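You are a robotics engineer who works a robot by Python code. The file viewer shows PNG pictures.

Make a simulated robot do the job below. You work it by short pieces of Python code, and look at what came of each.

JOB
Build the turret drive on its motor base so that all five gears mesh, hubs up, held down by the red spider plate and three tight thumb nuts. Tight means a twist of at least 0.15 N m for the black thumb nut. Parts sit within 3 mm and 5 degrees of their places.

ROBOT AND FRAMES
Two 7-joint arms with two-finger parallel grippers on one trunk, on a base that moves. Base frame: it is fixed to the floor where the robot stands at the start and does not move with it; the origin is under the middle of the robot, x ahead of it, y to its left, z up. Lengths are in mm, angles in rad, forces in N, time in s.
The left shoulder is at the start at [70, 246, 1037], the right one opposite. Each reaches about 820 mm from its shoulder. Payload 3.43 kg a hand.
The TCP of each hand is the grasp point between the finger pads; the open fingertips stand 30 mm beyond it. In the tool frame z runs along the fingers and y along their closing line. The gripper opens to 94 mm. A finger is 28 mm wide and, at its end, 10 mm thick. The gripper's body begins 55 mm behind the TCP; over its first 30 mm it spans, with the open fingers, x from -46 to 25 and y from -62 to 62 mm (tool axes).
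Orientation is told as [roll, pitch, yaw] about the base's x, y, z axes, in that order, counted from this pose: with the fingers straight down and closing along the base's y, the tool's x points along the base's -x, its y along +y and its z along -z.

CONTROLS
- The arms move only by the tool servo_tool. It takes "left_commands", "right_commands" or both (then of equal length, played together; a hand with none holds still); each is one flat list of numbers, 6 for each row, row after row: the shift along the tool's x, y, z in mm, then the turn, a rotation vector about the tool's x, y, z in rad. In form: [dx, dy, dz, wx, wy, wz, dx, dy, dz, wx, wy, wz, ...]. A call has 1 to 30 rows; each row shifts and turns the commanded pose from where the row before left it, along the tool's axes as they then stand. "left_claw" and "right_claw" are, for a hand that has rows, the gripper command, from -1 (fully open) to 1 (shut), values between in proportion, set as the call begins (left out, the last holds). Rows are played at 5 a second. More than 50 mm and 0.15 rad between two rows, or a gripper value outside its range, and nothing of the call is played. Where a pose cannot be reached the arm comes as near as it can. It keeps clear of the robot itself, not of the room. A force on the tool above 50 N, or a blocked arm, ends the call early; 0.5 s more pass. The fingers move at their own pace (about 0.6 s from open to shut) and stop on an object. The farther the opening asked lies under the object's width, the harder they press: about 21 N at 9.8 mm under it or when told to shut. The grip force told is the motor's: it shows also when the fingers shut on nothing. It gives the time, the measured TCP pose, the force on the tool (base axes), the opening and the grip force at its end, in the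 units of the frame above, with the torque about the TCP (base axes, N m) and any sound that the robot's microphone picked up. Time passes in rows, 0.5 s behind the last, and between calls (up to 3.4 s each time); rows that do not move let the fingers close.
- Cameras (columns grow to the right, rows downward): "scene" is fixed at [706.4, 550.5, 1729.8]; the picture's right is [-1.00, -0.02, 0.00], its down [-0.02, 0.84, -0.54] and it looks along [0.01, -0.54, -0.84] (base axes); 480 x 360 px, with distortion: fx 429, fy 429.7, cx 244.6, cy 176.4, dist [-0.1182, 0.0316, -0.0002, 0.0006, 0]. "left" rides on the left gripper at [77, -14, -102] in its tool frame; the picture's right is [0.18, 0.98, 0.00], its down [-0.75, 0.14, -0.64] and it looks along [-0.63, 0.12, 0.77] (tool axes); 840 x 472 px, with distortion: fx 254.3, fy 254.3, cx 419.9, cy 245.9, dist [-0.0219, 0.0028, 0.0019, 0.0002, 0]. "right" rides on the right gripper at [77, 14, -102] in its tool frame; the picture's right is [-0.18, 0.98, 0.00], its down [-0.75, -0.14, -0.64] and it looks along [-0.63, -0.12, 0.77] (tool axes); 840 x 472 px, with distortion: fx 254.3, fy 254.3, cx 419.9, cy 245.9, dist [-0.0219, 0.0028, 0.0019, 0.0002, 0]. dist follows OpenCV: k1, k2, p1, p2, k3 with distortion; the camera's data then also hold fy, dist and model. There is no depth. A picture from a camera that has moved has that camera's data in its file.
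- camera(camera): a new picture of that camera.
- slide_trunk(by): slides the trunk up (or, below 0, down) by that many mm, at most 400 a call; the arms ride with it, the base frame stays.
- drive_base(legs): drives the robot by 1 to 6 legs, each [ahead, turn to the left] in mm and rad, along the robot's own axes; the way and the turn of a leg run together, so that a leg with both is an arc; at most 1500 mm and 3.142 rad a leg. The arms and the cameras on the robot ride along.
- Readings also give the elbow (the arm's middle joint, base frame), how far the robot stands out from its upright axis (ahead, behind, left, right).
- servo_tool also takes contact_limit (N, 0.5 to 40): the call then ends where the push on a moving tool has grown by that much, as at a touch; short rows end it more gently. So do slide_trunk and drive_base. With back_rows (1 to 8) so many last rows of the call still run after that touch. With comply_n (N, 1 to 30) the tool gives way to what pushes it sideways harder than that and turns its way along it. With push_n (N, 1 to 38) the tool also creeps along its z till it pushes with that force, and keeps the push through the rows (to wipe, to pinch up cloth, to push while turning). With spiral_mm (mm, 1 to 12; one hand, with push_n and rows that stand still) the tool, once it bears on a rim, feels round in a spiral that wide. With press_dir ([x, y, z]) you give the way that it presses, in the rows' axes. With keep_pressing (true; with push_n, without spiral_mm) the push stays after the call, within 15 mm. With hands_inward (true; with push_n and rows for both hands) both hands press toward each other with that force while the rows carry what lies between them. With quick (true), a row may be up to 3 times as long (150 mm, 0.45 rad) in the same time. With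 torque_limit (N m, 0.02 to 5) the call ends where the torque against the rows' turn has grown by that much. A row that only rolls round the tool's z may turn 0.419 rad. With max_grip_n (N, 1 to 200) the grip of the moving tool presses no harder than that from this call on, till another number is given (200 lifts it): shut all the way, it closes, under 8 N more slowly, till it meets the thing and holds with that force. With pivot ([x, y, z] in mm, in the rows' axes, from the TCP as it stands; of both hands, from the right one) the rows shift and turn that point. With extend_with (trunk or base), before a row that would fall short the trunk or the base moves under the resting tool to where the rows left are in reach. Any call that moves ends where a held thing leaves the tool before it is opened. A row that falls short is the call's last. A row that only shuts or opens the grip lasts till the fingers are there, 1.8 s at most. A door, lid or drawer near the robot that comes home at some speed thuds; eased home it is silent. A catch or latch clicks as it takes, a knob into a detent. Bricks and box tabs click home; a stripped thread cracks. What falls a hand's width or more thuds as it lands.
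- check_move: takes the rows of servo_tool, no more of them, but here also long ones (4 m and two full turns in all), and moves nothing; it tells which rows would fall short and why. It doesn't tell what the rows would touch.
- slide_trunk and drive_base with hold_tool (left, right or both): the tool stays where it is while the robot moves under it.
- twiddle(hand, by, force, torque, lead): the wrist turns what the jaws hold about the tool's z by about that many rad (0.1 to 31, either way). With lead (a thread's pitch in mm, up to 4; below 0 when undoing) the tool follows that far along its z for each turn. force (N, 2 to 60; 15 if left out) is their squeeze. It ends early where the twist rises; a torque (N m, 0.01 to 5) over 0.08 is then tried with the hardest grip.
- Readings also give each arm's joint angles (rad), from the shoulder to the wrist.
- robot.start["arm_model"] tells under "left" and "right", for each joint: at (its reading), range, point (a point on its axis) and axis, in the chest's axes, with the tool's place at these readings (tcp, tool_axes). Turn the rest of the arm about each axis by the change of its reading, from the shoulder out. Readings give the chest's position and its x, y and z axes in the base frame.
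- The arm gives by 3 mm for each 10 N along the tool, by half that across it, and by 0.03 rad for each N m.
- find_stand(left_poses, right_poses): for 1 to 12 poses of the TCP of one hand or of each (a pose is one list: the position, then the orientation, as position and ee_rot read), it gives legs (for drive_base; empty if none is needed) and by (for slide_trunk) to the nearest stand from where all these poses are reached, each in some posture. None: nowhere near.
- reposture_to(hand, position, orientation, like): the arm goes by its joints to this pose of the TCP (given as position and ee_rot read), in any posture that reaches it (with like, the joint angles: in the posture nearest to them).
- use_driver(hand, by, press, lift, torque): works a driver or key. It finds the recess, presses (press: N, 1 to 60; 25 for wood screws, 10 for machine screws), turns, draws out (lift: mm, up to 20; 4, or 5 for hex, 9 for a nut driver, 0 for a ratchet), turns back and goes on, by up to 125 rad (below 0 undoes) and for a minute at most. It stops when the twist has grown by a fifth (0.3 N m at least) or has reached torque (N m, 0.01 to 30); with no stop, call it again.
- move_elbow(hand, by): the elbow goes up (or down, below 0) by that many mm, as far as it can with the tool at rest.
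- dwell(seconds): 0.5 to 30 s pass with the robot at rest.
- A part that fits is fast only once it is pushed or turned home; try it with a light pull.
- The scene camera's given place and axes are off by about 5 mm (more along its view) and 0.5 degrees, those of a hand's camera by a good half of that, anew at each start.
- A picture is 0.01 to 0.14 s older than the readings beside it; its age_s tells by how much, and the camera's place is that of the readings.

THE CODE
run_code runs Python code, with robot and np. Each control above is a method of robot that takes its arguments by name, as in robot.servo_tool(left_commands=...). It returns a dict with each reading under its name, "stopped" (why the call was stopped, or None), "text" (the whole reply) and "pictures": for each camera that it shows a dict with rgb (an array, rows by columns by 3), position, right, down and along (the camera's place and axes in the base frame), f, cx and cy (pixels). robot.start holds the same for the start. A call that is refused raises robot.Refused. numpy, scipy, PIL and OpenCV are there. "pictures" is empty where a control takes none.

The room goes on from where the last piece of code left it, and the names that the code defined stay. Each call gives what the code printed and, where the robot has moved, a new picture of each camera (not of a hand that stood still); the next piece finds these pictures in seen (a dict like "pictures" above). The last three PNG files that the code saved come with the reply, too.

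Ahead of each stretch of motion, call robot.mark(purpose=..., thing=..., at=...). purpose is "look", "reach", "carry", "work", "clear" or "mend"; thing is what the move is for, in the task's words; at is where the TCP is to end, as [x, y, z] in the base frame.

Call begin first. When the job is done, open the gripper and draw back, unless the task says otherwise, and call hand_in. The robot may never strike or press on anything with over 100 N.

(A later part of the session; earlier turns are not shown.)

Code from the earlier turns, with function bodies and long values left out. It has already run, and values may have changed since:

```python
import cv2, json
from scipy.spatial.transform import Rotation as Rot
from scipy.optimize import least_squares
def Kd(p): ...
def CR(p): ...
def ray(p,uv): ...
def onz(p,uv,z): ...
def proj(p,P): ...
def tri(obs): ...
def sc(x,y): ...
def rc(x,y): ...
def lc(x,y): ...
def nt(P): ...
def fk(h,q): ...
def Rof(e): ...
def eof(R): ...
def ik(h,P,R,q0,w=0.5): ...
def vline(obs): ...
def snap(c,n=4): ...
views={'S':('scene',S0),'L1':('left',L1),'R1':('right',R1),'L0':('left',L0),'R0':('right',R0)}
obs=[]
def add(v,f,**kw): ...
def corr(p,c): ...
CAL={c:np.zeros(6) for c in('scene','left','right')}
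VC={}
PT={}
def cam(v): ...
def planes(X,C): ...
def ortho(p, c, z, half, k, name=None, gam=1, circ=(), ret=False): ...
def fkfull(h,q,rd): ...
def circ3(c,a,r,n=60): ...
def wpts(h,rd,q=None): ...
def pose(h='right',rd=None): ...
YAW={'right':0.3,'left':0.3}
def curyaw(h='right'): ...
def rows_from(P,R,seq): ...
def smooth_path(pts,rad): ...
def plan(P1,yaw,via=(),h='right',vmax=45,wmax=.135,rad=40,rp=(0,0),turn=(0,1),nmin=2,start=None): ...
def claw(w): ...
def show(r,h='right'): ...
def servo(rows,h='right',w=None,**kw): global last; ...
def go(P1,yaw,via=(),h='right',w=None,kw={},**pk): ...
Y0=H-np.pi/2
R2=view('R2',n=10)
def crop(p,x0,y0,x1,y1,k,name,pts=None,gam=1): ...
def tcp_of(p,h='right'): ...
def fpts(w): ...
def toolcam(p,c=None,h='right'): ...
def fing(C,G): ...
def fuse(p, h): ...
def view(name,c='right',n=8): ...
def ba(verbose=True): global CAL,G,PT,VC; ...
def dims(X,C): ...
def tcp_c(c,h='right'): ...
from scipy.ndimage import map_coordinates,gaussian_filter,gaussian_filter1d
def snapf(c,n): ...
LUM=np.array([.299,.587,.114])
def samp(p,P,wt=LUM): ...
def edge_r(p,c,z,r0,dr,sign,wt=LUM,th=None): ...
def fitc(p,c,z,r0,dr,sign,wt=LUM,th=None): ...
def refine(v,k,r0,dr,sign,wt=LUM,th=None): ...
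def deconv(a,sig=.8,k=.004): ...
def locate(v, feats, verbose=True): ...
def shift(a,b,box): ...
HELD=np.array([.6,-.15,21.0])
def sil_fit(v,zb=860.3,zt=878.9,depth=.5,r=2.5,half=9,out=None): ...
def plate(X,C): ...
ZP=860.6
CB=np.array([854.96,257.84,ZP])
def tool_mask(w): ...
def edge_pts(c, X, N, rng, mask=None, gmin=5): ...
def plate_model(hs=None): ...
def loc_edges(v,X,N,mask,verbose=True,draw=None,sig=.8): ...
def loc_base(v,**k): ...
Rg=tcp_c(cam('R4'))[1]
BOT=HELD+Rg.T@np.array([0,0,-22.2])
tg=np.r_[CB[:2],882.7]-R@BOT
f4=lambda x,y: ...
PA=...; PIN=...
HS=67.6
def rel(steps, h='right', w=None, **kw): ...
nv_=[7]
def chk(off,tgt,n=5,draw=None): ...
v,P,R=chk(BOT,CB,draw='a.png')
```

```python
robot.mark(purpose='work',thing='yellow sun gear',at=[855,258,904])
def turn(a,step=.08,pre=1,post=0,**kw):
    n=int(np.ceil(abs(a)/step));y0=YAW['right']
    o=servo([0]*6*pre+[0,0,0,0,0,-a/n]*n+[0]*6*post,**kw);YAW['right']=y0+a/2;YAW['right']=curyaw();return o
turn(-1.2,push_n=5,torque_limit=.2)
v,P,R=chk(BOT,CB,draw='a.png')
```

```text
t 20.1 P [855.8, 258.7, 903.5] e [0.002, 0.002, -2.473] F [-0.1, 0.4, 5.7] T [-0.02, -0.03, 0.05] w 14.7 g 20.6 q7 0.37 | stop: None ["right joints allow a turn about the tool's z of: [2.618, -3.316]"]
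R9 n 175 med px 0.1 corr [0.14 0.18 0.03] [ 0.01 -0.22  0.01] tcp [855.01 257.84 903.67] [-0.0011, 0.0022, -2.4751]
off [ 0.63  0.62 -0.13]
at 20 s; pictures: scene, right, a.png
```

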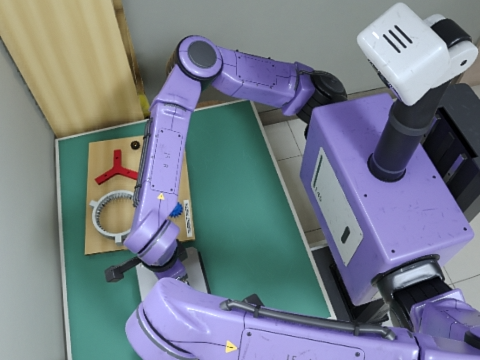

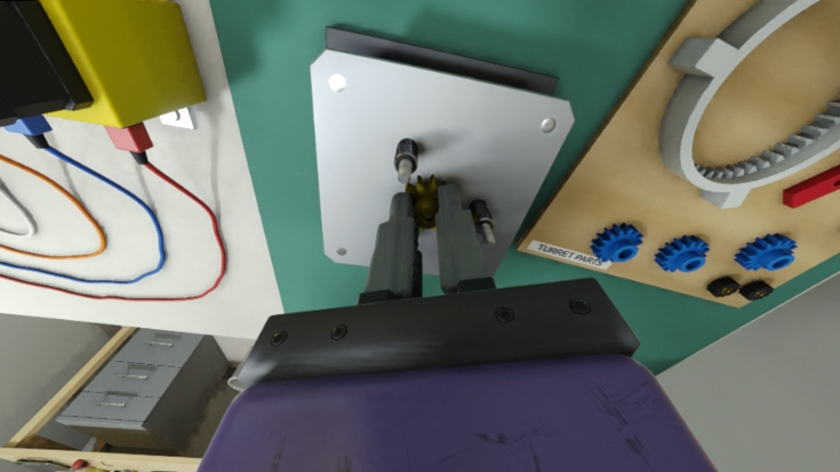

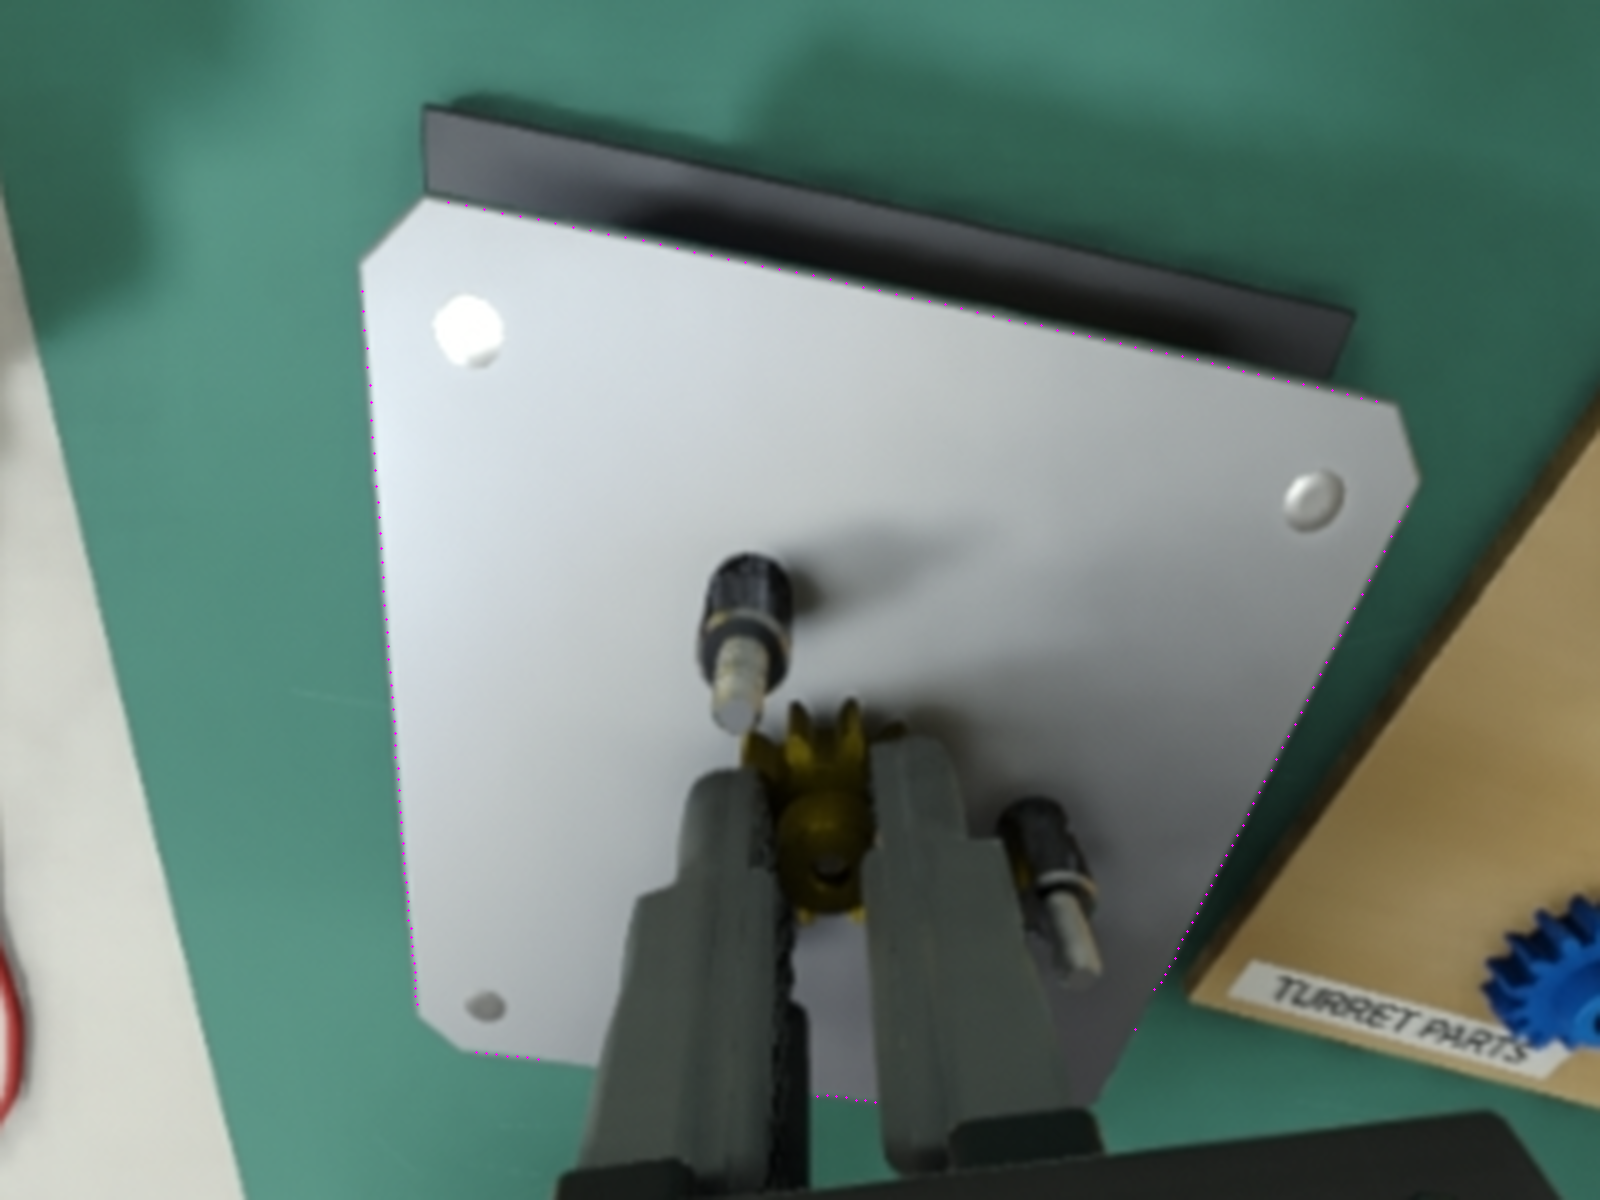

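```python
add('R9',f4,C=(469,330),D=(1313,500),B=(486,1007),tipF=(735,714),tipR=(1080,966),cC2=(427,196),cC1=(358,266),cD2=(1397,405),cD1=(1421,480),cB1=(417,1015),cB2=(466,1052),t2=(1189,1001))
add('R9',lambda x,y:(x,y),t1=(740,308))
ba()
P,R=loc_base('R9');print(P+R@BOT-CB,R.T@(CB-P))
for v in('R5','R6','R7','R8'): p_,r_=loc_base(v);print(r_.T@(CB+[0,0,17.3]-p_))
def leave(P,R,up,tg,yaw,w,via=(),wait=2,**pk):
    rows=[0]*6*wait+plan(tg,yaw,[P+[0,0,up],*via],start=(P,R),**pk)
    servo(rows,w=w);YAW['right']=yaw
robot.mark(purpose='clear',thing='yellow sun gear',at=[855,258,950])
servo([0]*6,w=22)
robot.mark(purpose='reach',thing='first blue planet gear',at=[876,60,853])
tg=np.r_[PT['hp3'][:2],882]
leave(P,R,62,tg,Y0,None,via=[tg+[0,0,70]],wait=0,rad=45,turn=(.17,.9))
view('R10')
fa=crop(views['R10'][1],250,0,650,300,4,'a.png',proj(cam('R10'),np.array(list(PT.values()))));nv_[0]=10
crop(view('L4','left',10),190,55,300,155,9,'c.png',gam=.7);
```

```text
fingers [ 0.1  1.8  0.  -0.4  1.8 -0.8 -1.6  0.1  0.4 -0.   0.4 -0.2  0.5 -0.6  0.4  0.1 -0.8  0.1  0.   0.7 -0.4 -0.5 -0.1 -0.3 -0.1  0.5  0.2  0.6 -0.2  0.1  1.4
  0.2 -0.5  0.  -0.3  0.3  0.2  0.  -0.  -0.5 -0.2 -0.3]
S rms 0.21 [ 0.09 -0.07 -0.02] [-0.  0. -0.] [('C', array([-0.7,  0. ]))]
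L1 rms 0.31 [-0.04  0.29 -0.03] [0.01 0.02 0.01] [('lowB', array([-1. , -0.3])), ('t3', array([0.7, 0.9])), ('cD2', array([ 0.7, -0.1]))]
R1 rms 0.25 [ 0.08 -0.21  0.34] [ 0.02  0.02 -0.  ] [('n1', array([-0.1,  0.9]))]
L0 rms 0.25 [-0.21  0.57 -1.09] [-0.07 -0.05  0.02] []
R0 rms 0.21 [-0.49  0.28 -0.28] [-0.04 -0.04 -0.06] []
R2 rms 0.25 [-0.62  0.6   0.16] [-0.03  0.02  0.02] [('n1', array([-0.9, -0. ]))]
R3 rms 0.12 [ 0.55 -0.66  0.31] [ 0.01 -0.01 -0.01] []
R5 rms 0.21 [ 0.2  -0.21  0.04] [-0.01  0.02 -0.04] []
R6 rms 0.17 [-0.03 -0.12  0.09] [-0.02  0.01 -0.02] []
R9 rms 0.47 [-0.26  0.39 -0.27] [ 0.01 -0.12  0.03] [('tipR', array([0. , 1.9])), ('cB2', array([-0.8, -0.4]))]
G [ 13.77   0.89  30.    23.86 -63.32  39.61  21.73]
scene [ 7.52 -5.34 -3.68] [-0.37  0.2  -0.28]
left [-2.43  0.25 -1.25] [-0.09  0.24  0.07]
right [-3.3  -2.51 -0.91] [-0.07 -0.14  0.02]
A [818.83 188.43 860.86]; B [785.94 293.68 860.84]; C [890.9  326.85 860.84]; D [924.02 221.94 860.84]; cA1 [818.5  175.17 860.72]; cA2 [808.56 180.39 860.72]; cB1 [777.45 304.25 860.71]; cB2 [772.42 294.41 860.72]; cC1 [891.45 340.4  860.73]; cC2 [901.51 335.09 860.71]; cD1 [932.57 211.38 860.72]; cD2 [937.52 221.07 860.74]; hp1 [940.04 -87.6  831.06]; hp2 [898.06 -12.69 831.05]; hp3 [875.7   59.41 831.08]; hsun [ 961.87 -136.13  831.66]; la1 [953.38  23.25 830.21]; la2 [944.04  34.2  830.19]; lb1 [987.04 155.46 830.22]; lb2 [1000.5  157.3  830.2]; lc1 [1084.79   59.53  830.21]; lc2 [1080.6    46.72  830.23]; lowA [806.92 164.15 808.23]; lowB [761.87 306.38 808.38]; n1 [1002.26 -130.68  821.67]; n2 [ 907.55 -147.93  821.73]; n3 [ 892.36 -106.35  821.75]; sh1 [1043.74  -87.23  817.96]; sh2 [1063.33  -32.15  817.96]; sh3 [1005.85  -42.72  817.96]; shaft [854.98 257.75 879.61]; t1 [ 880.27 -190.07  809.44]; t2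 [820.39 133.68 809.23]; t3 [1075.64  180.54  809.35]; t4 [1135.12 -143.07  809.37]; tipF [877.69 282.6  898.69]; tipN [822.01 265.04 898.71]; tipR [865.18 225.54 898.61]
R9 n 175 med px 0.1 corr [ 0.01  0.18 -0.07] [ 0.01 -0.17  0.01] tcp [855.06 257.88 903.75] [-0.0004, 0.0021, -2.4746]
[ 0.7   0.64 -0.05] [-0.19 -0.01 43.15]
R5 n 151 med px 0.1 corr [ 0.22 -0.14 -0.5 ] [ 0.   -0.01  0.02] tcp [872.6  203.59 953.26] [-0.0006, -0.0053, -1.2708]
[57.44 -0.77 75.06]
R6 n 182 med px 0.1 corr [0.1  0.16 0.22] [ 0.01 -0.01 -0.  ] tcp [856.83 248.87 943.57] [-0.0003, -0.0049, -1.2707]
[ 9.45  0.89 65.63]
R7 n 179 med px 0.11 corr [-0.76 -0.07 -0.21] [ 0.01  0.   -0.03] tcp [855.27 258.55 925.19] [-0.0002, -0.0038, -1.2697]
[-0.4  -0.5  47.29]
R8 n 180 med px 0.15 corr [ 0.12 -0.46  0.65] [ 0.01 -0.   -0.16] tcp [855.45 257.99 921.17] [-0.0044, -0.0037, -1.2692]
[ 0.16 -0.32 43.27]
t 21.6 P [855.9, 258.8, 903.5] e [0.0, 0.0, -2.473] F [-0.8, -0.3, 0.3] T [0.01, -0.02, 0.01] w 22.3 g 0.1 q7 0.37 | stop: None ["right joints allow a turn about the tool's z of: [2.618, -3.316]"]
t 25.0 P [876.3, 60.0, 882.2] e [-0.002, -0.002, -1.271] F [-0.6, -0.6, -0.2] T [0.01, 0.0, -0.02] w 22.3 g 0.0 q7 -1.002 | stop: None ["right joints allow a turn about the tool's z of: [4.014, -1.92]"]
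at 25 s; pictures: scene, right, a.png, c.png
```

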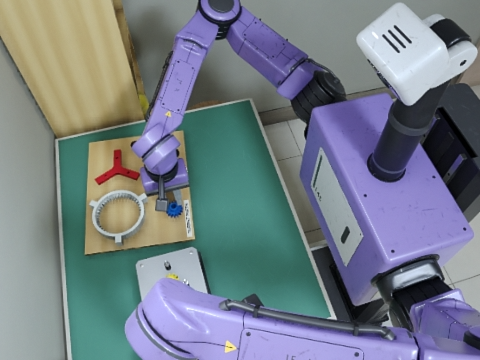

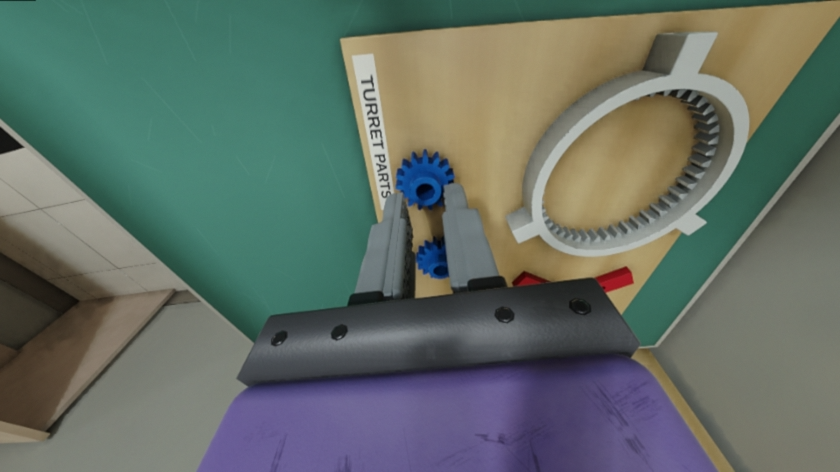

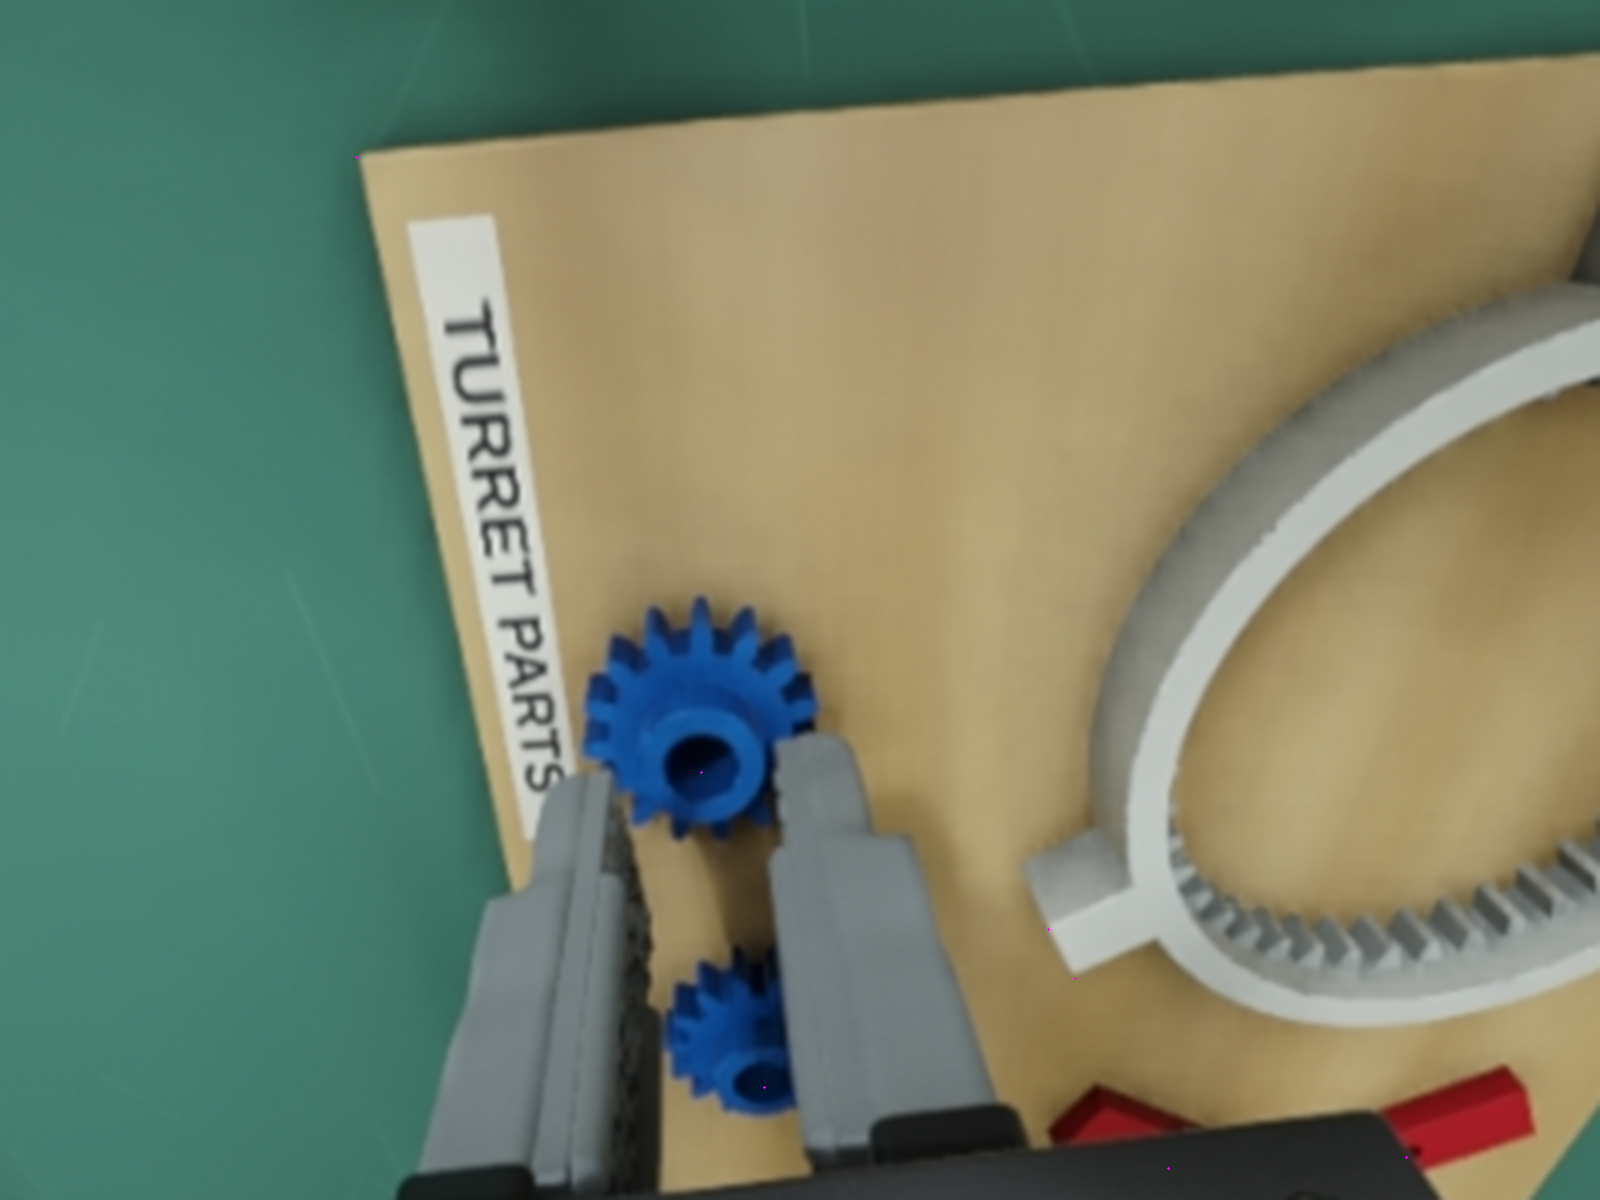

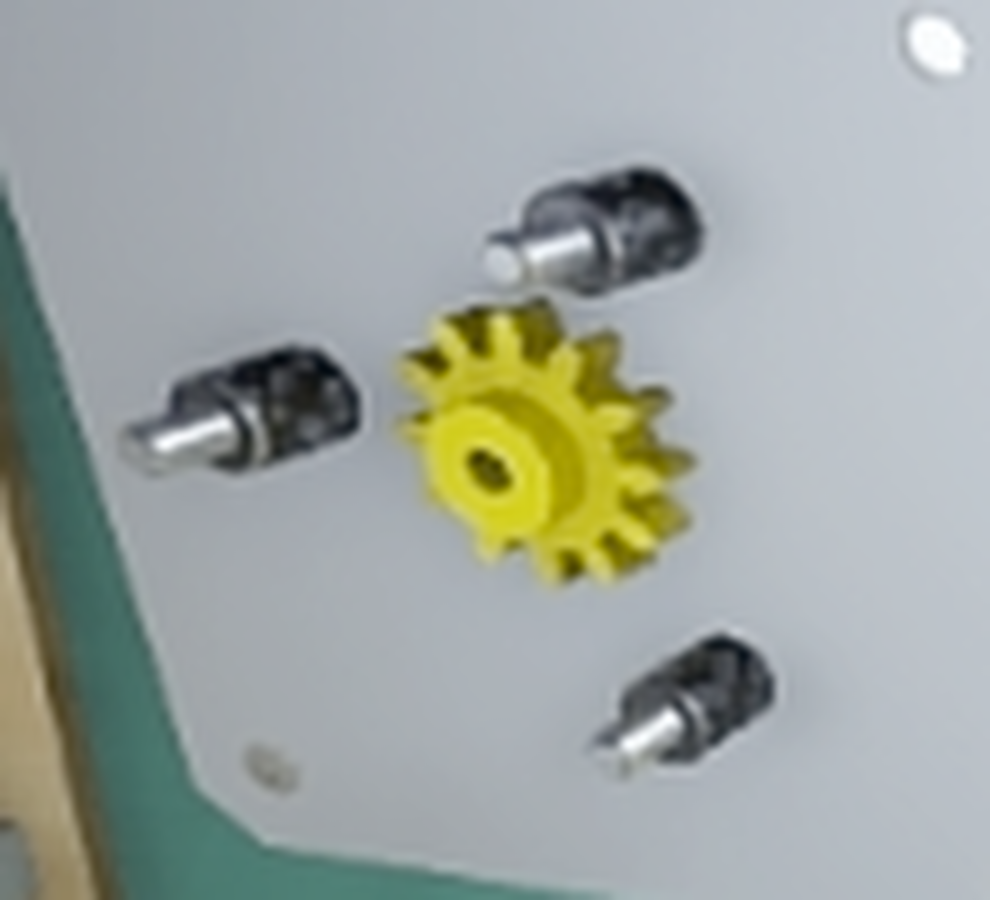

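```python
obs[:]=[o for o in obs if not(o[0]=='R9' and o[1]=='tipR') and not(o[0]=='R2' and o[1]=='n1')]
add('R10',fa,t2=(360,155),hp3=(701,767),la2=(1049,925),la1=(1074,973),hp2=(764,1082))
add('R10',lambda x,y:(x,y),lb1=(688,32.5),lb2=(717,32),lc1=(706,222),lc2=(689,235))
BL=np.array([0,.5,.5])
refine('R10','hp3',6.25,1.2,1)
ba(False)
P,R=tcp_c(cam('R10'));print(P,PT['hp3'],PT['t2'],VC['R10'][:3])
X,r_,e=fitc(cam('R10'),PT['hp3'],PT['hp3'][2],6.25,1.2,1);print(X,r_,e)
def phase(c,ctr,z,N,rs,wt=LUM,mask=None,arc=None):
    th=np.radians(np.arange(0,360,1.) if arc is None else np.arange(arc[0],arc[1],.5));out=[]
    for r in rs:
        Q=np.c_[ctr[0]+r*np.cos(th),ctr[1]+r*np.sin(th),np.full(len(th),z)];v=samp(c,Q,wt);w=np.ones(len(th)) if arc is None else np.hanning(len(th))
        v=v-np.average(v,weights=w);out.append((v*w*np.exp(1j*N*th)).sum()/w.sum())
    return np.degrees(np.angle(out))/N,np.abs(out)
print(phase(cam('R10'),X,X[2]-10,15,(17.5,18.5,19.5),(-1,0,1)))
ortho(cam('R10'),X,X[2]-10,26,14,'b.png',circ=[(*X[:2],20.8),(*X[:2],15.6)])
go(np.r_[X[:2],852.8],Y0,start=(P,R),w=33,vmax=9,rp=eof(R)[:2])
view('R11');nv_[0]=11
fa=crop(views['R11'][1],250,0,840,300,3,'a.png',proj(cam('R11'),np.array(list(PT.values()))))
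```

```text
R10 hp3 r 6.13 rms 0.12 shift [-0.04  0.2 ]
[876.6   59.13 882.07] [875.57  59.48 830.98] [820.48 133.54 808.8 ] [-0.14  0.62 -0.2 ]
[875.5   59.43 830.98] 6.157350569779507 0.11566158595853206
(array([0.94, 0.85, 0.8 ]), array([16.47, 17.56, 16.11]))
t 26.6 P [874.7, 59.5, 851.6] e [-0.002, -0.002, -1.271] F [1.1, -0.1, 0.5] T [-0.01, -0.07, -0.02] w 33.1 g 0.3 q7 -0.951 | stop: None ["right joints allow a turn about the tool's z of: [4.014, -1.92]"]
at 27 s; pictures: scene, right, b.png, a.png
```

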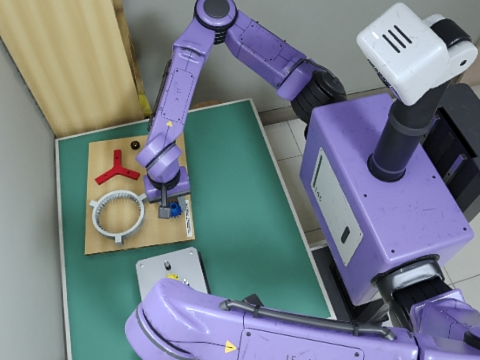

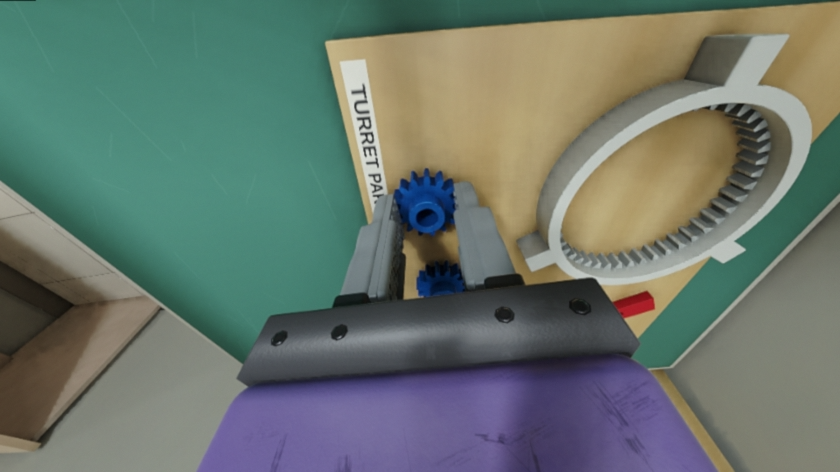

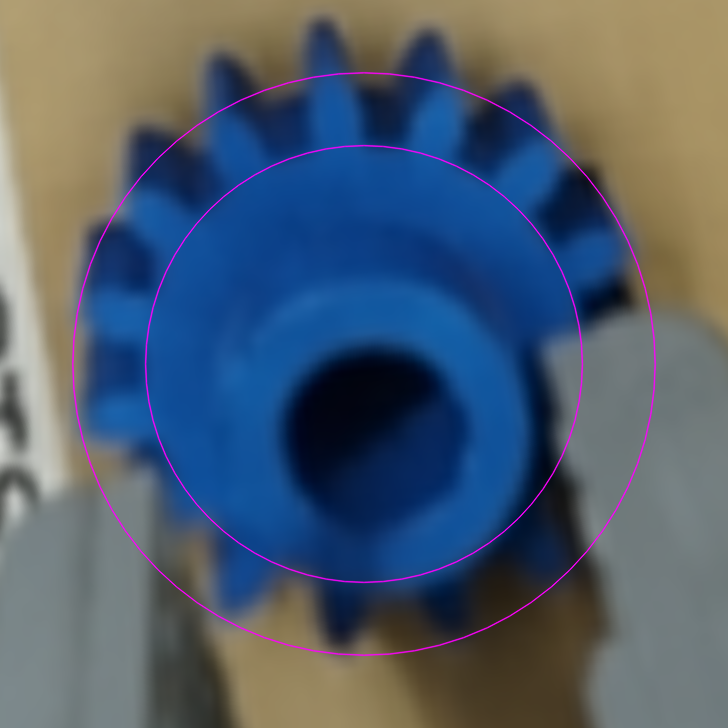

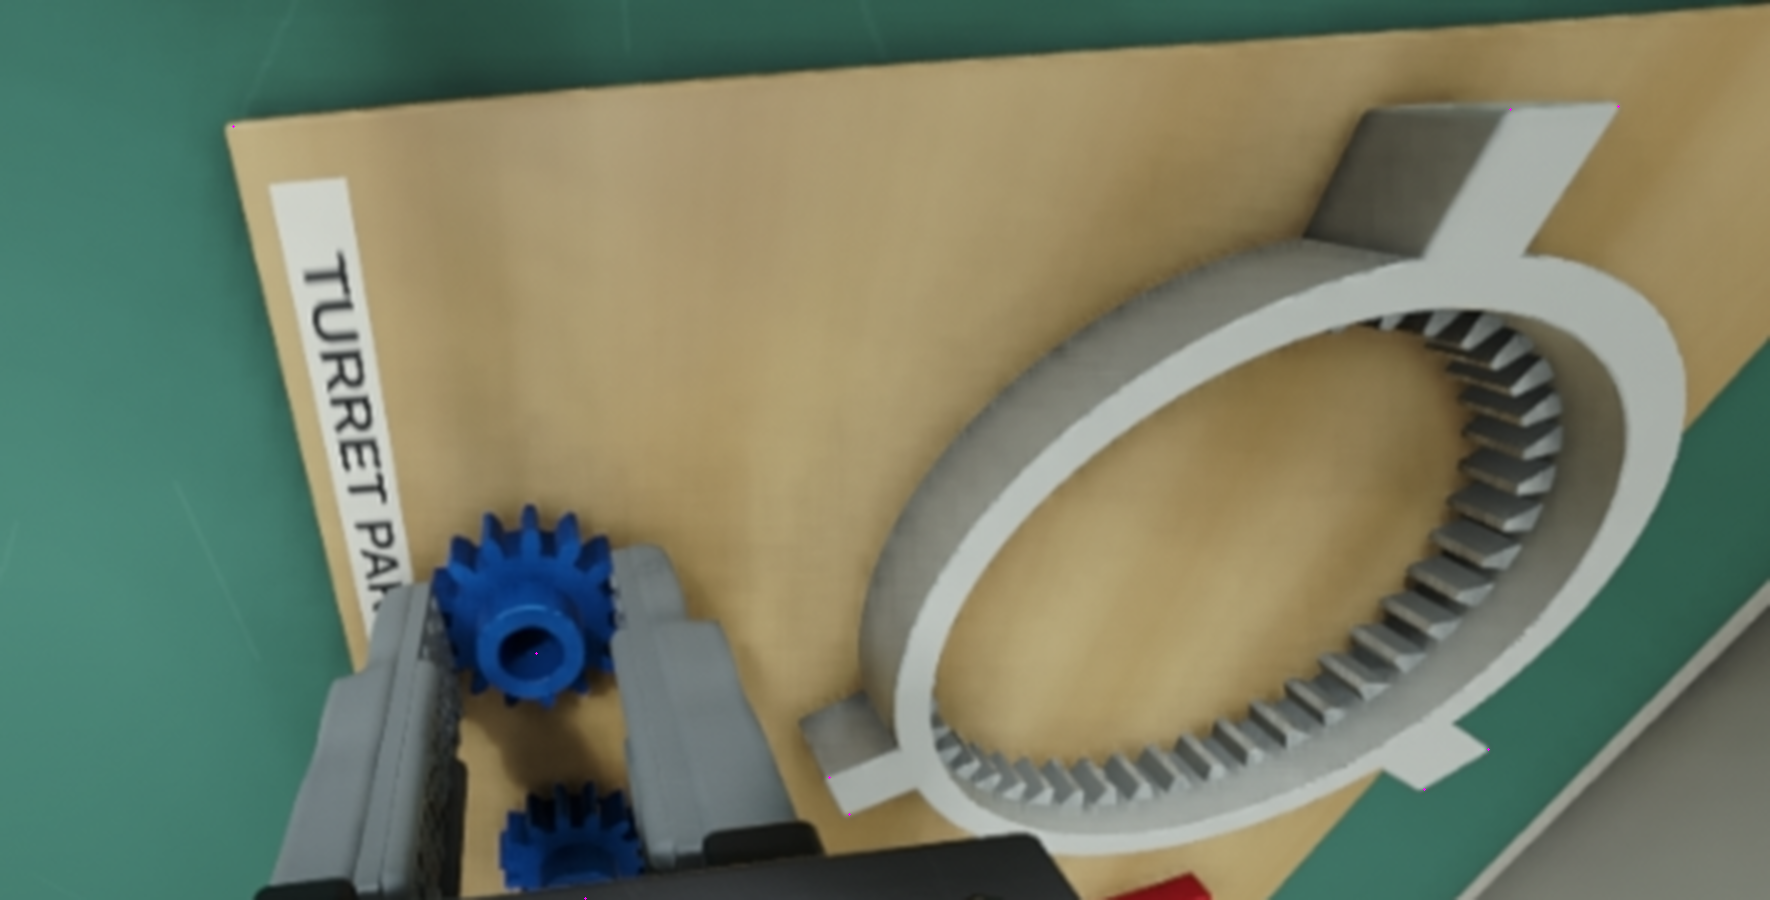

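```python
add('R11',fa,t2=(225,125),hp3=(532,653),la2=(825,777),la1=(846,815),lb1=(1508,106),lb2=(1620,103),lc1=(1488,749),lc2=(1422,791))
refine('R11','hp3',6.25,1.2,1);ba(False)
print(tcp_c(cam('R11'))[0],[(k,PT[k]) for k in('hp3','t1','t2','t3','t4','lb1')],CAL['right'][:3],np.degrees(CAL['right'][3:]))
servo([0]*6,w=0)
def newview(n=8):
    nv_[0]+=1;v='R%d'%nv_[0];view(v,n=n);return v
def track(v0,v1,z=809.):
    # carry a known view's pose over to a nearly equal view, by the tray's edges
    T=[PT[k] for k in('t1','t4','t3','t2')];X=[];N=[]
    for i in range(4):
        a,b=T[i],T[(i+1)%4];d=b-a;L=np.linalg.norm(d);d=d/L
        for u in np.arange(4,L-4,2.): X.append(a+d*u);N.append([d[1],-d[0],0])
    X,N=np.array(X),np.array(N);m=tool_mask(views[v0][1]['rd']['right_width'])|tool_mask(views[v1][1]['rd']['right_width'])
    ok,E,n=edge_pts(cam(v0),X,N,2.5,m);X=onz(cam(v0),E[ok],X[0,2]);N=N[ok]
    return loc_edges(v1,X,N,m)
v=newview(12);P,R=track('R11',v)
def held_planet(v,z,ph0=None):
    c=cam(v);P,R=tcp_c(c);X,r_,e=fitc(c,P+R@[0,0,P[2]-z],z,6.25,1.4,1,BL)
    yaw=np.degrees(eof(R)[2]);cd=np.degrees(np.arctan2(*(c['position']-X)[1::-1]))
    ph,am=phase(c,X,z-21.7,15,(18.3,19,19.7),(-1,0,1),arc=(cd-40,cd+40))
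    ph2,am2=phase(c,X,z-9.8,15,(17,18,19),(0,.5,.5),arc=(cd-36,cd+36))
    print('bore',X,round(r_,2),round(e,2),'in tool',R.T@(X-P),'phase',ph,am,ph2,am2)
    ortho(c,X,z-9.8,30,12,'b.png',gam=.7,circ=[(*X[:2],20.8)]+[(X[0]+18.75*np.cos(a),X[1]+18.75*np.sin(a),.5) for a in np.radians(ph.mean()+24*np.arange(15))])
    return R.T@(X-P),R.T@(X-[0,0,21.8]-P),(ph.mean()-yaw)%24
TOP,BOT,PH=held_planet(v,PT['hp3'][2]);print(BOT,PH)
print(phase(cam('L4'),onz(cam('L4'),(190+490.5/9-.5,55+468.5/9-.5),ZP+21.8),ZP+12,12,(14,15),(1,1,0)))
```

```text
R11 hp3 r 6.25 rms 0.13 shift [-0.56  0.35]
[875.76  59.82 852.34] [('hp3', array([875.39,  59.5 , 831.11])), ('t1', array([ 880.17, -190.11,  809.18])), ('t2', array([820.36, 133.5 , 808.9 ])), ('t3', array([1075.7 ,  180.54,  809.08])), ('t4', array([1135.15, -143.09,  809.08])), ('lb1', array([986.63, 155.83, 830.65]))] [-3.27 -2.52 -0.88] [-0.07 -0.15  0.01]
t 27.2 P [874.3, 59.6, 851.6] e [-0.002, -0.002, -1.271] F [-0.4, 0.2, 0.6] T [0.0, 0.01, -0.01] w 19.5 g 21.2 q7 -0.949 | stop: None ["right joints allow a turn about the tool's z of: [4.014, -1.92]"]
R12 n 199 med px 0.1 corr [ 0.66 -0.17  0.43] [-0.01 -0.01  0.01] tcp [875.18  59.86 852.3 ] [-0.0017, -0.0014, -1.272]
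bore [875.33  59.31 831.11] 6.38 0.57 in tool [-0.54  0.02 21.19] phase [1.9  1.79 1.65] [26.42 25.47 22.07] [1.79 1.91 2.23] [12.76 15.61 16.64]
[-0.51  0.06 42.99] 2.655920678279216
(array([-14.48, -14.6 ]), array([42.63, 38.86]))
at 27 s; pictures: scene, right, b.png
```

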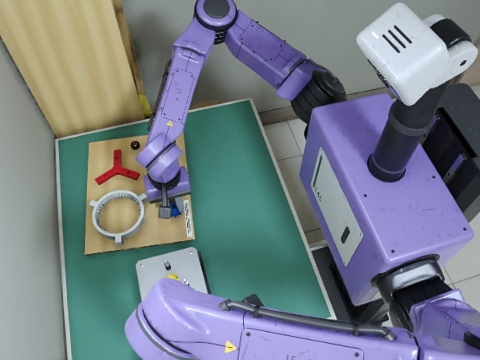

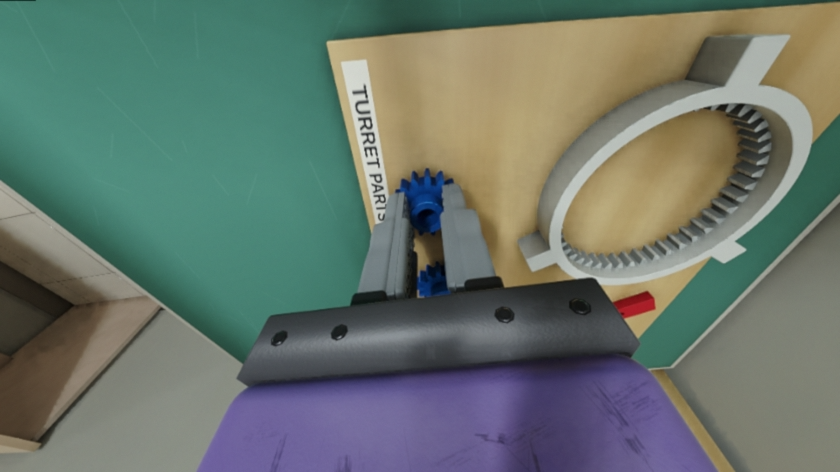

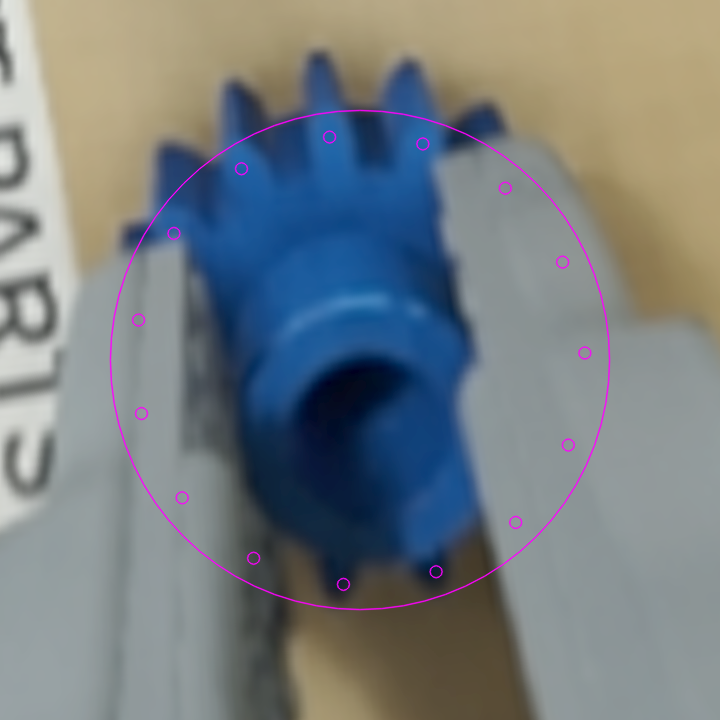

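```python
BOT=np.array([-.42,-.02,43.0])
ANG={'F':47.4,'N':167.4,'R':-72.6}
def mesh_yaw(k,phs,PH,near):
    a=ANG[k];php=a+180+(180-12*(phs-a))/15;y=php-PH;n=np.degrees(near)
    return np.radians(n+(y-n+12)%24-12)
def carry(P,R,pt,off,yaw,zc=965,rad=45,**pk):
    e=eof(R);R1_=Rof([e[0],e[1],yaw]);tg=np.array(pt)-R1_@off
    go(tg,yaw,via=[np.r_[P[:2],P[2]+.6*(zc-P[2])],np.r_[tg[:2]-(tg[:2]-P[:2])/np.linalg.norm(tg[:2]-P[:2])*95,zc],np.r_[tg[:2],zc]],start=(P,R),rp=e[:2],rad=rad,**pk)
yaw=mesh_yaw('R',15.5,PH,Y0);print(yaw)
robot.mark(purpose='carry',thing='first blue planet gear',at=[865,226,904])
carry(P,R,PIN['R']+[0,0,42],BOT,yaw,zc=972,turn=(.1,.8))
v,P,R=chk(BOT,PIN['R'],draw='a.png')
c=cam(v);print(fitc(c,CB,ZP+21.8,8,1,-1),phase(c,CB,ZP+12,12,(13.5,14.5,15.5),(1,1,0),arc=(0,210)),phase(c,CB,ZP+.3,12,(14.5,15.5),(1,0,-1),arc=(20,190)))
ortho(c,CB,ZP+12,45,10,'b.png',circ=[(*CB[:2],17.1)]);
```

```text
-1.2869345928253426
t 29.8 P [865.1, 227.5, 943.1] e [-0.001, -0.004, -1.278] F [0.5, -0.7, 0.6] T [0.01, 0.0, -0.01] w 19.5 g 20.9 q7 -0.911 | stop: None ["right joints allow a turn about the tool's z of: [3.84, -2.094]"]
R13 n 142 med px 0.1 corr [0.37 0.37 0.28] [ 0.   -0.1   0.01] tcp [865.05 226.15 943.76] [-0.0012, -0.0036, -1.2801]
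off [ 0.1  -0.06 40.16]
(array([854.84, 258.  , 882.4 ]), np.float64(7.950773722606362), np.float64(0.13093382402853837)) (array([-12.88, -12.11, -11.45]), array([55.35, 44.32, 37.31])) (array([-11.93, -11.9 ]), array([25.85, 21.21]))
at 30 s; pictures: scene, right, a.png, b.png
```

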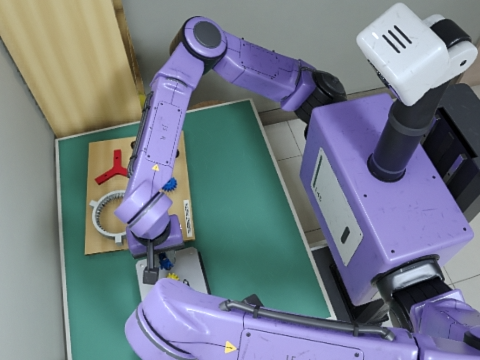

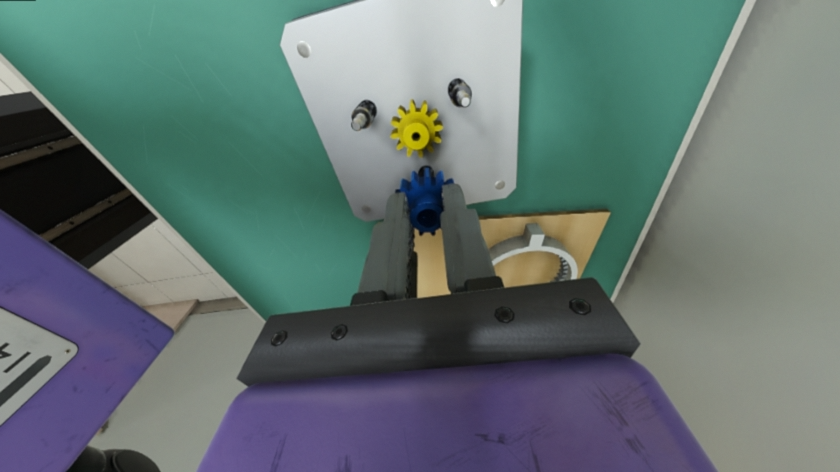

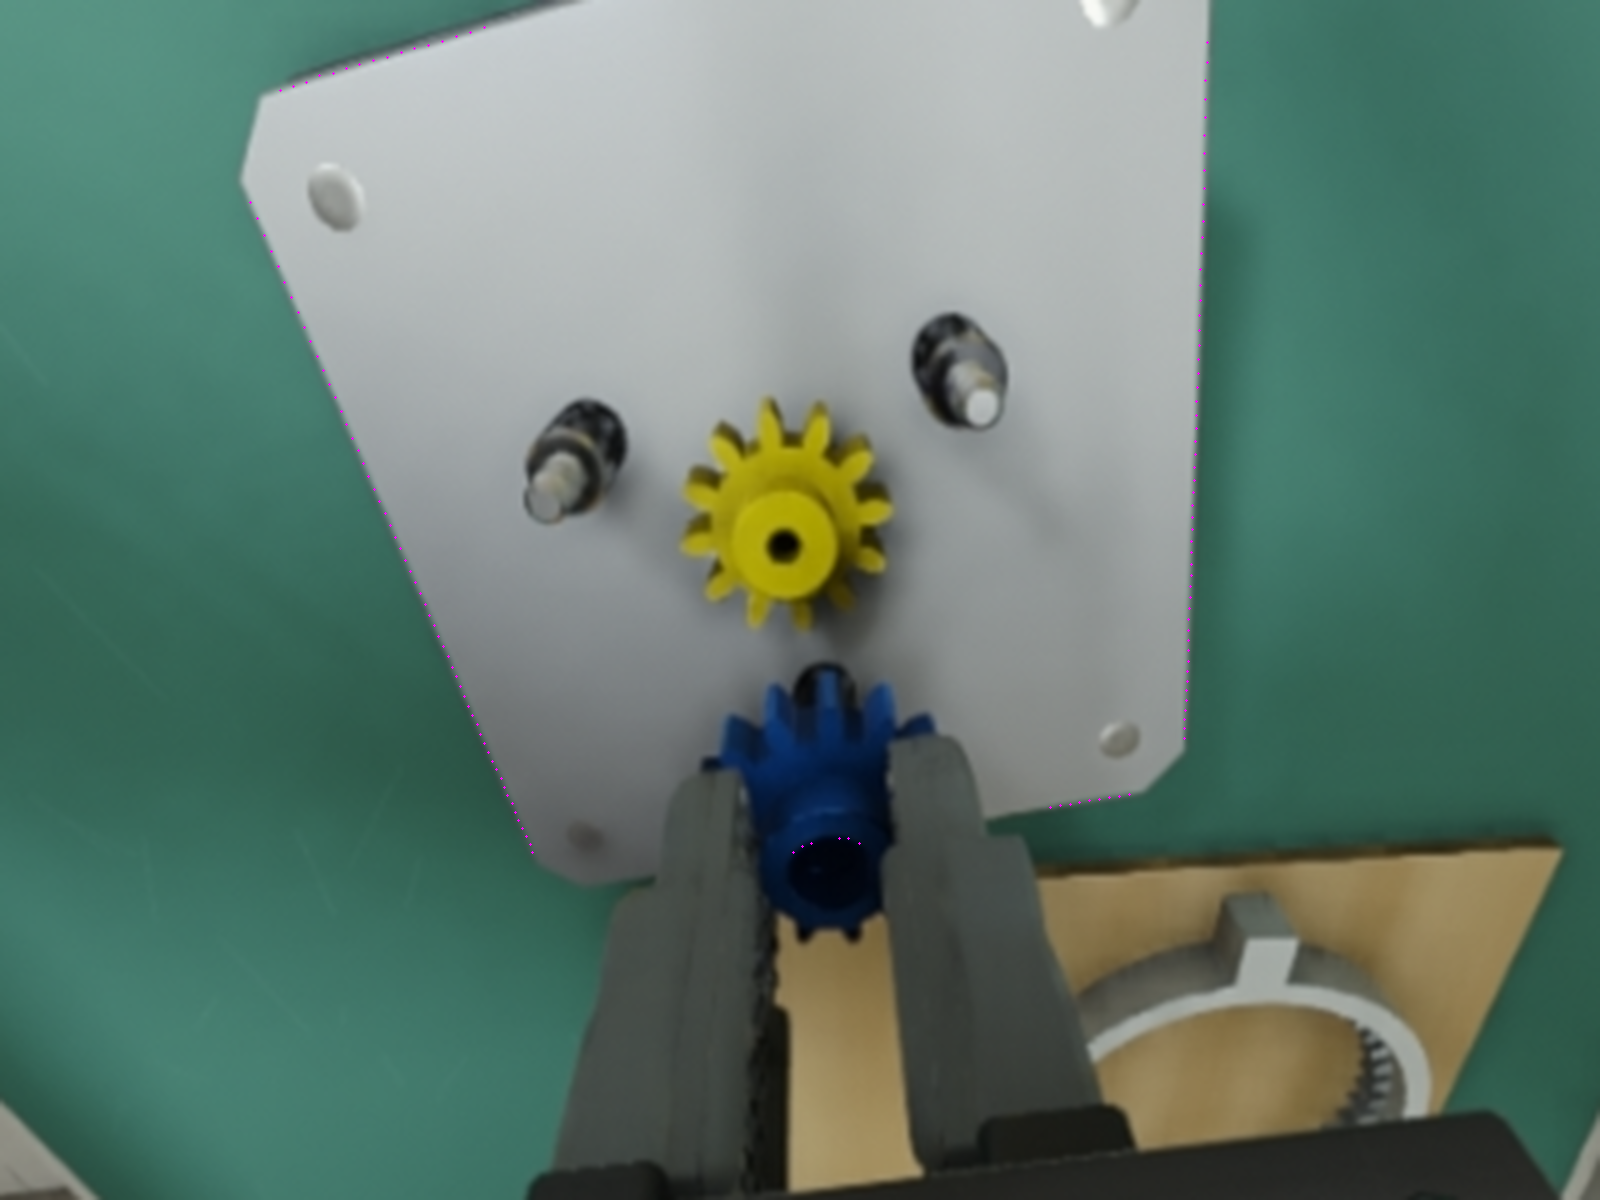

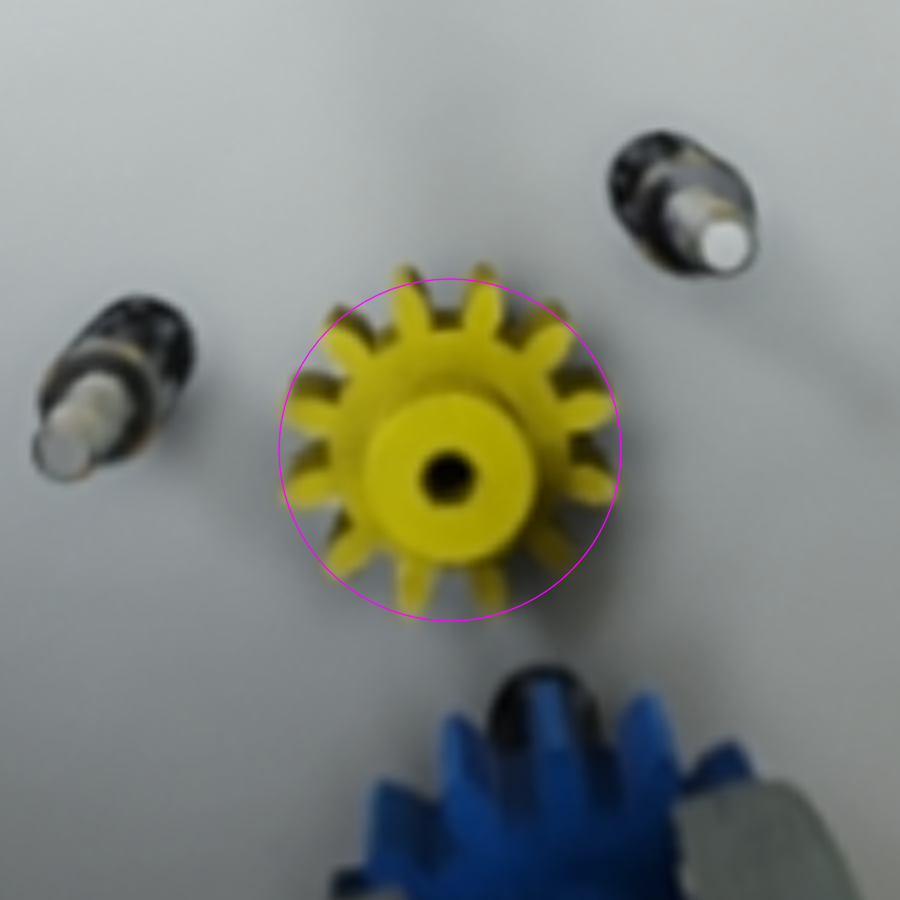

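```python
rel([(0,0,-3,-.003),(0,0,-4.5,-.004),(0,0,-4.5),(0,0,-3.5)]+[(0,0,-2.2)]*12,contact_limit=6)
v,P,R=chk(BOT,PIN['R'],draw='a.png')
```

```text
t 33.4 P [863.6, 225.8, 904.0] e [0.003, -0.002, -1.288] F [3.3, 2.0, 3.9] T [0.05, -0.06, -0.04] w 19.5 g 20.8 q7 -0.834 | stop: None ["right joints allow a turn about the tool's z of: [3.84, -2.094]"]
R14 n 137 med px 0.1 corr [ 0.18 -0.06 -0.42] [ 0.01 -0.02  0.01] tcp [864.46 226.09 904.1 ] [0.0036, -0.0023, -1.2883]
off [-0.32 -0.    0.5 ]
at 33 s; pictures: scene, right, a.png
```

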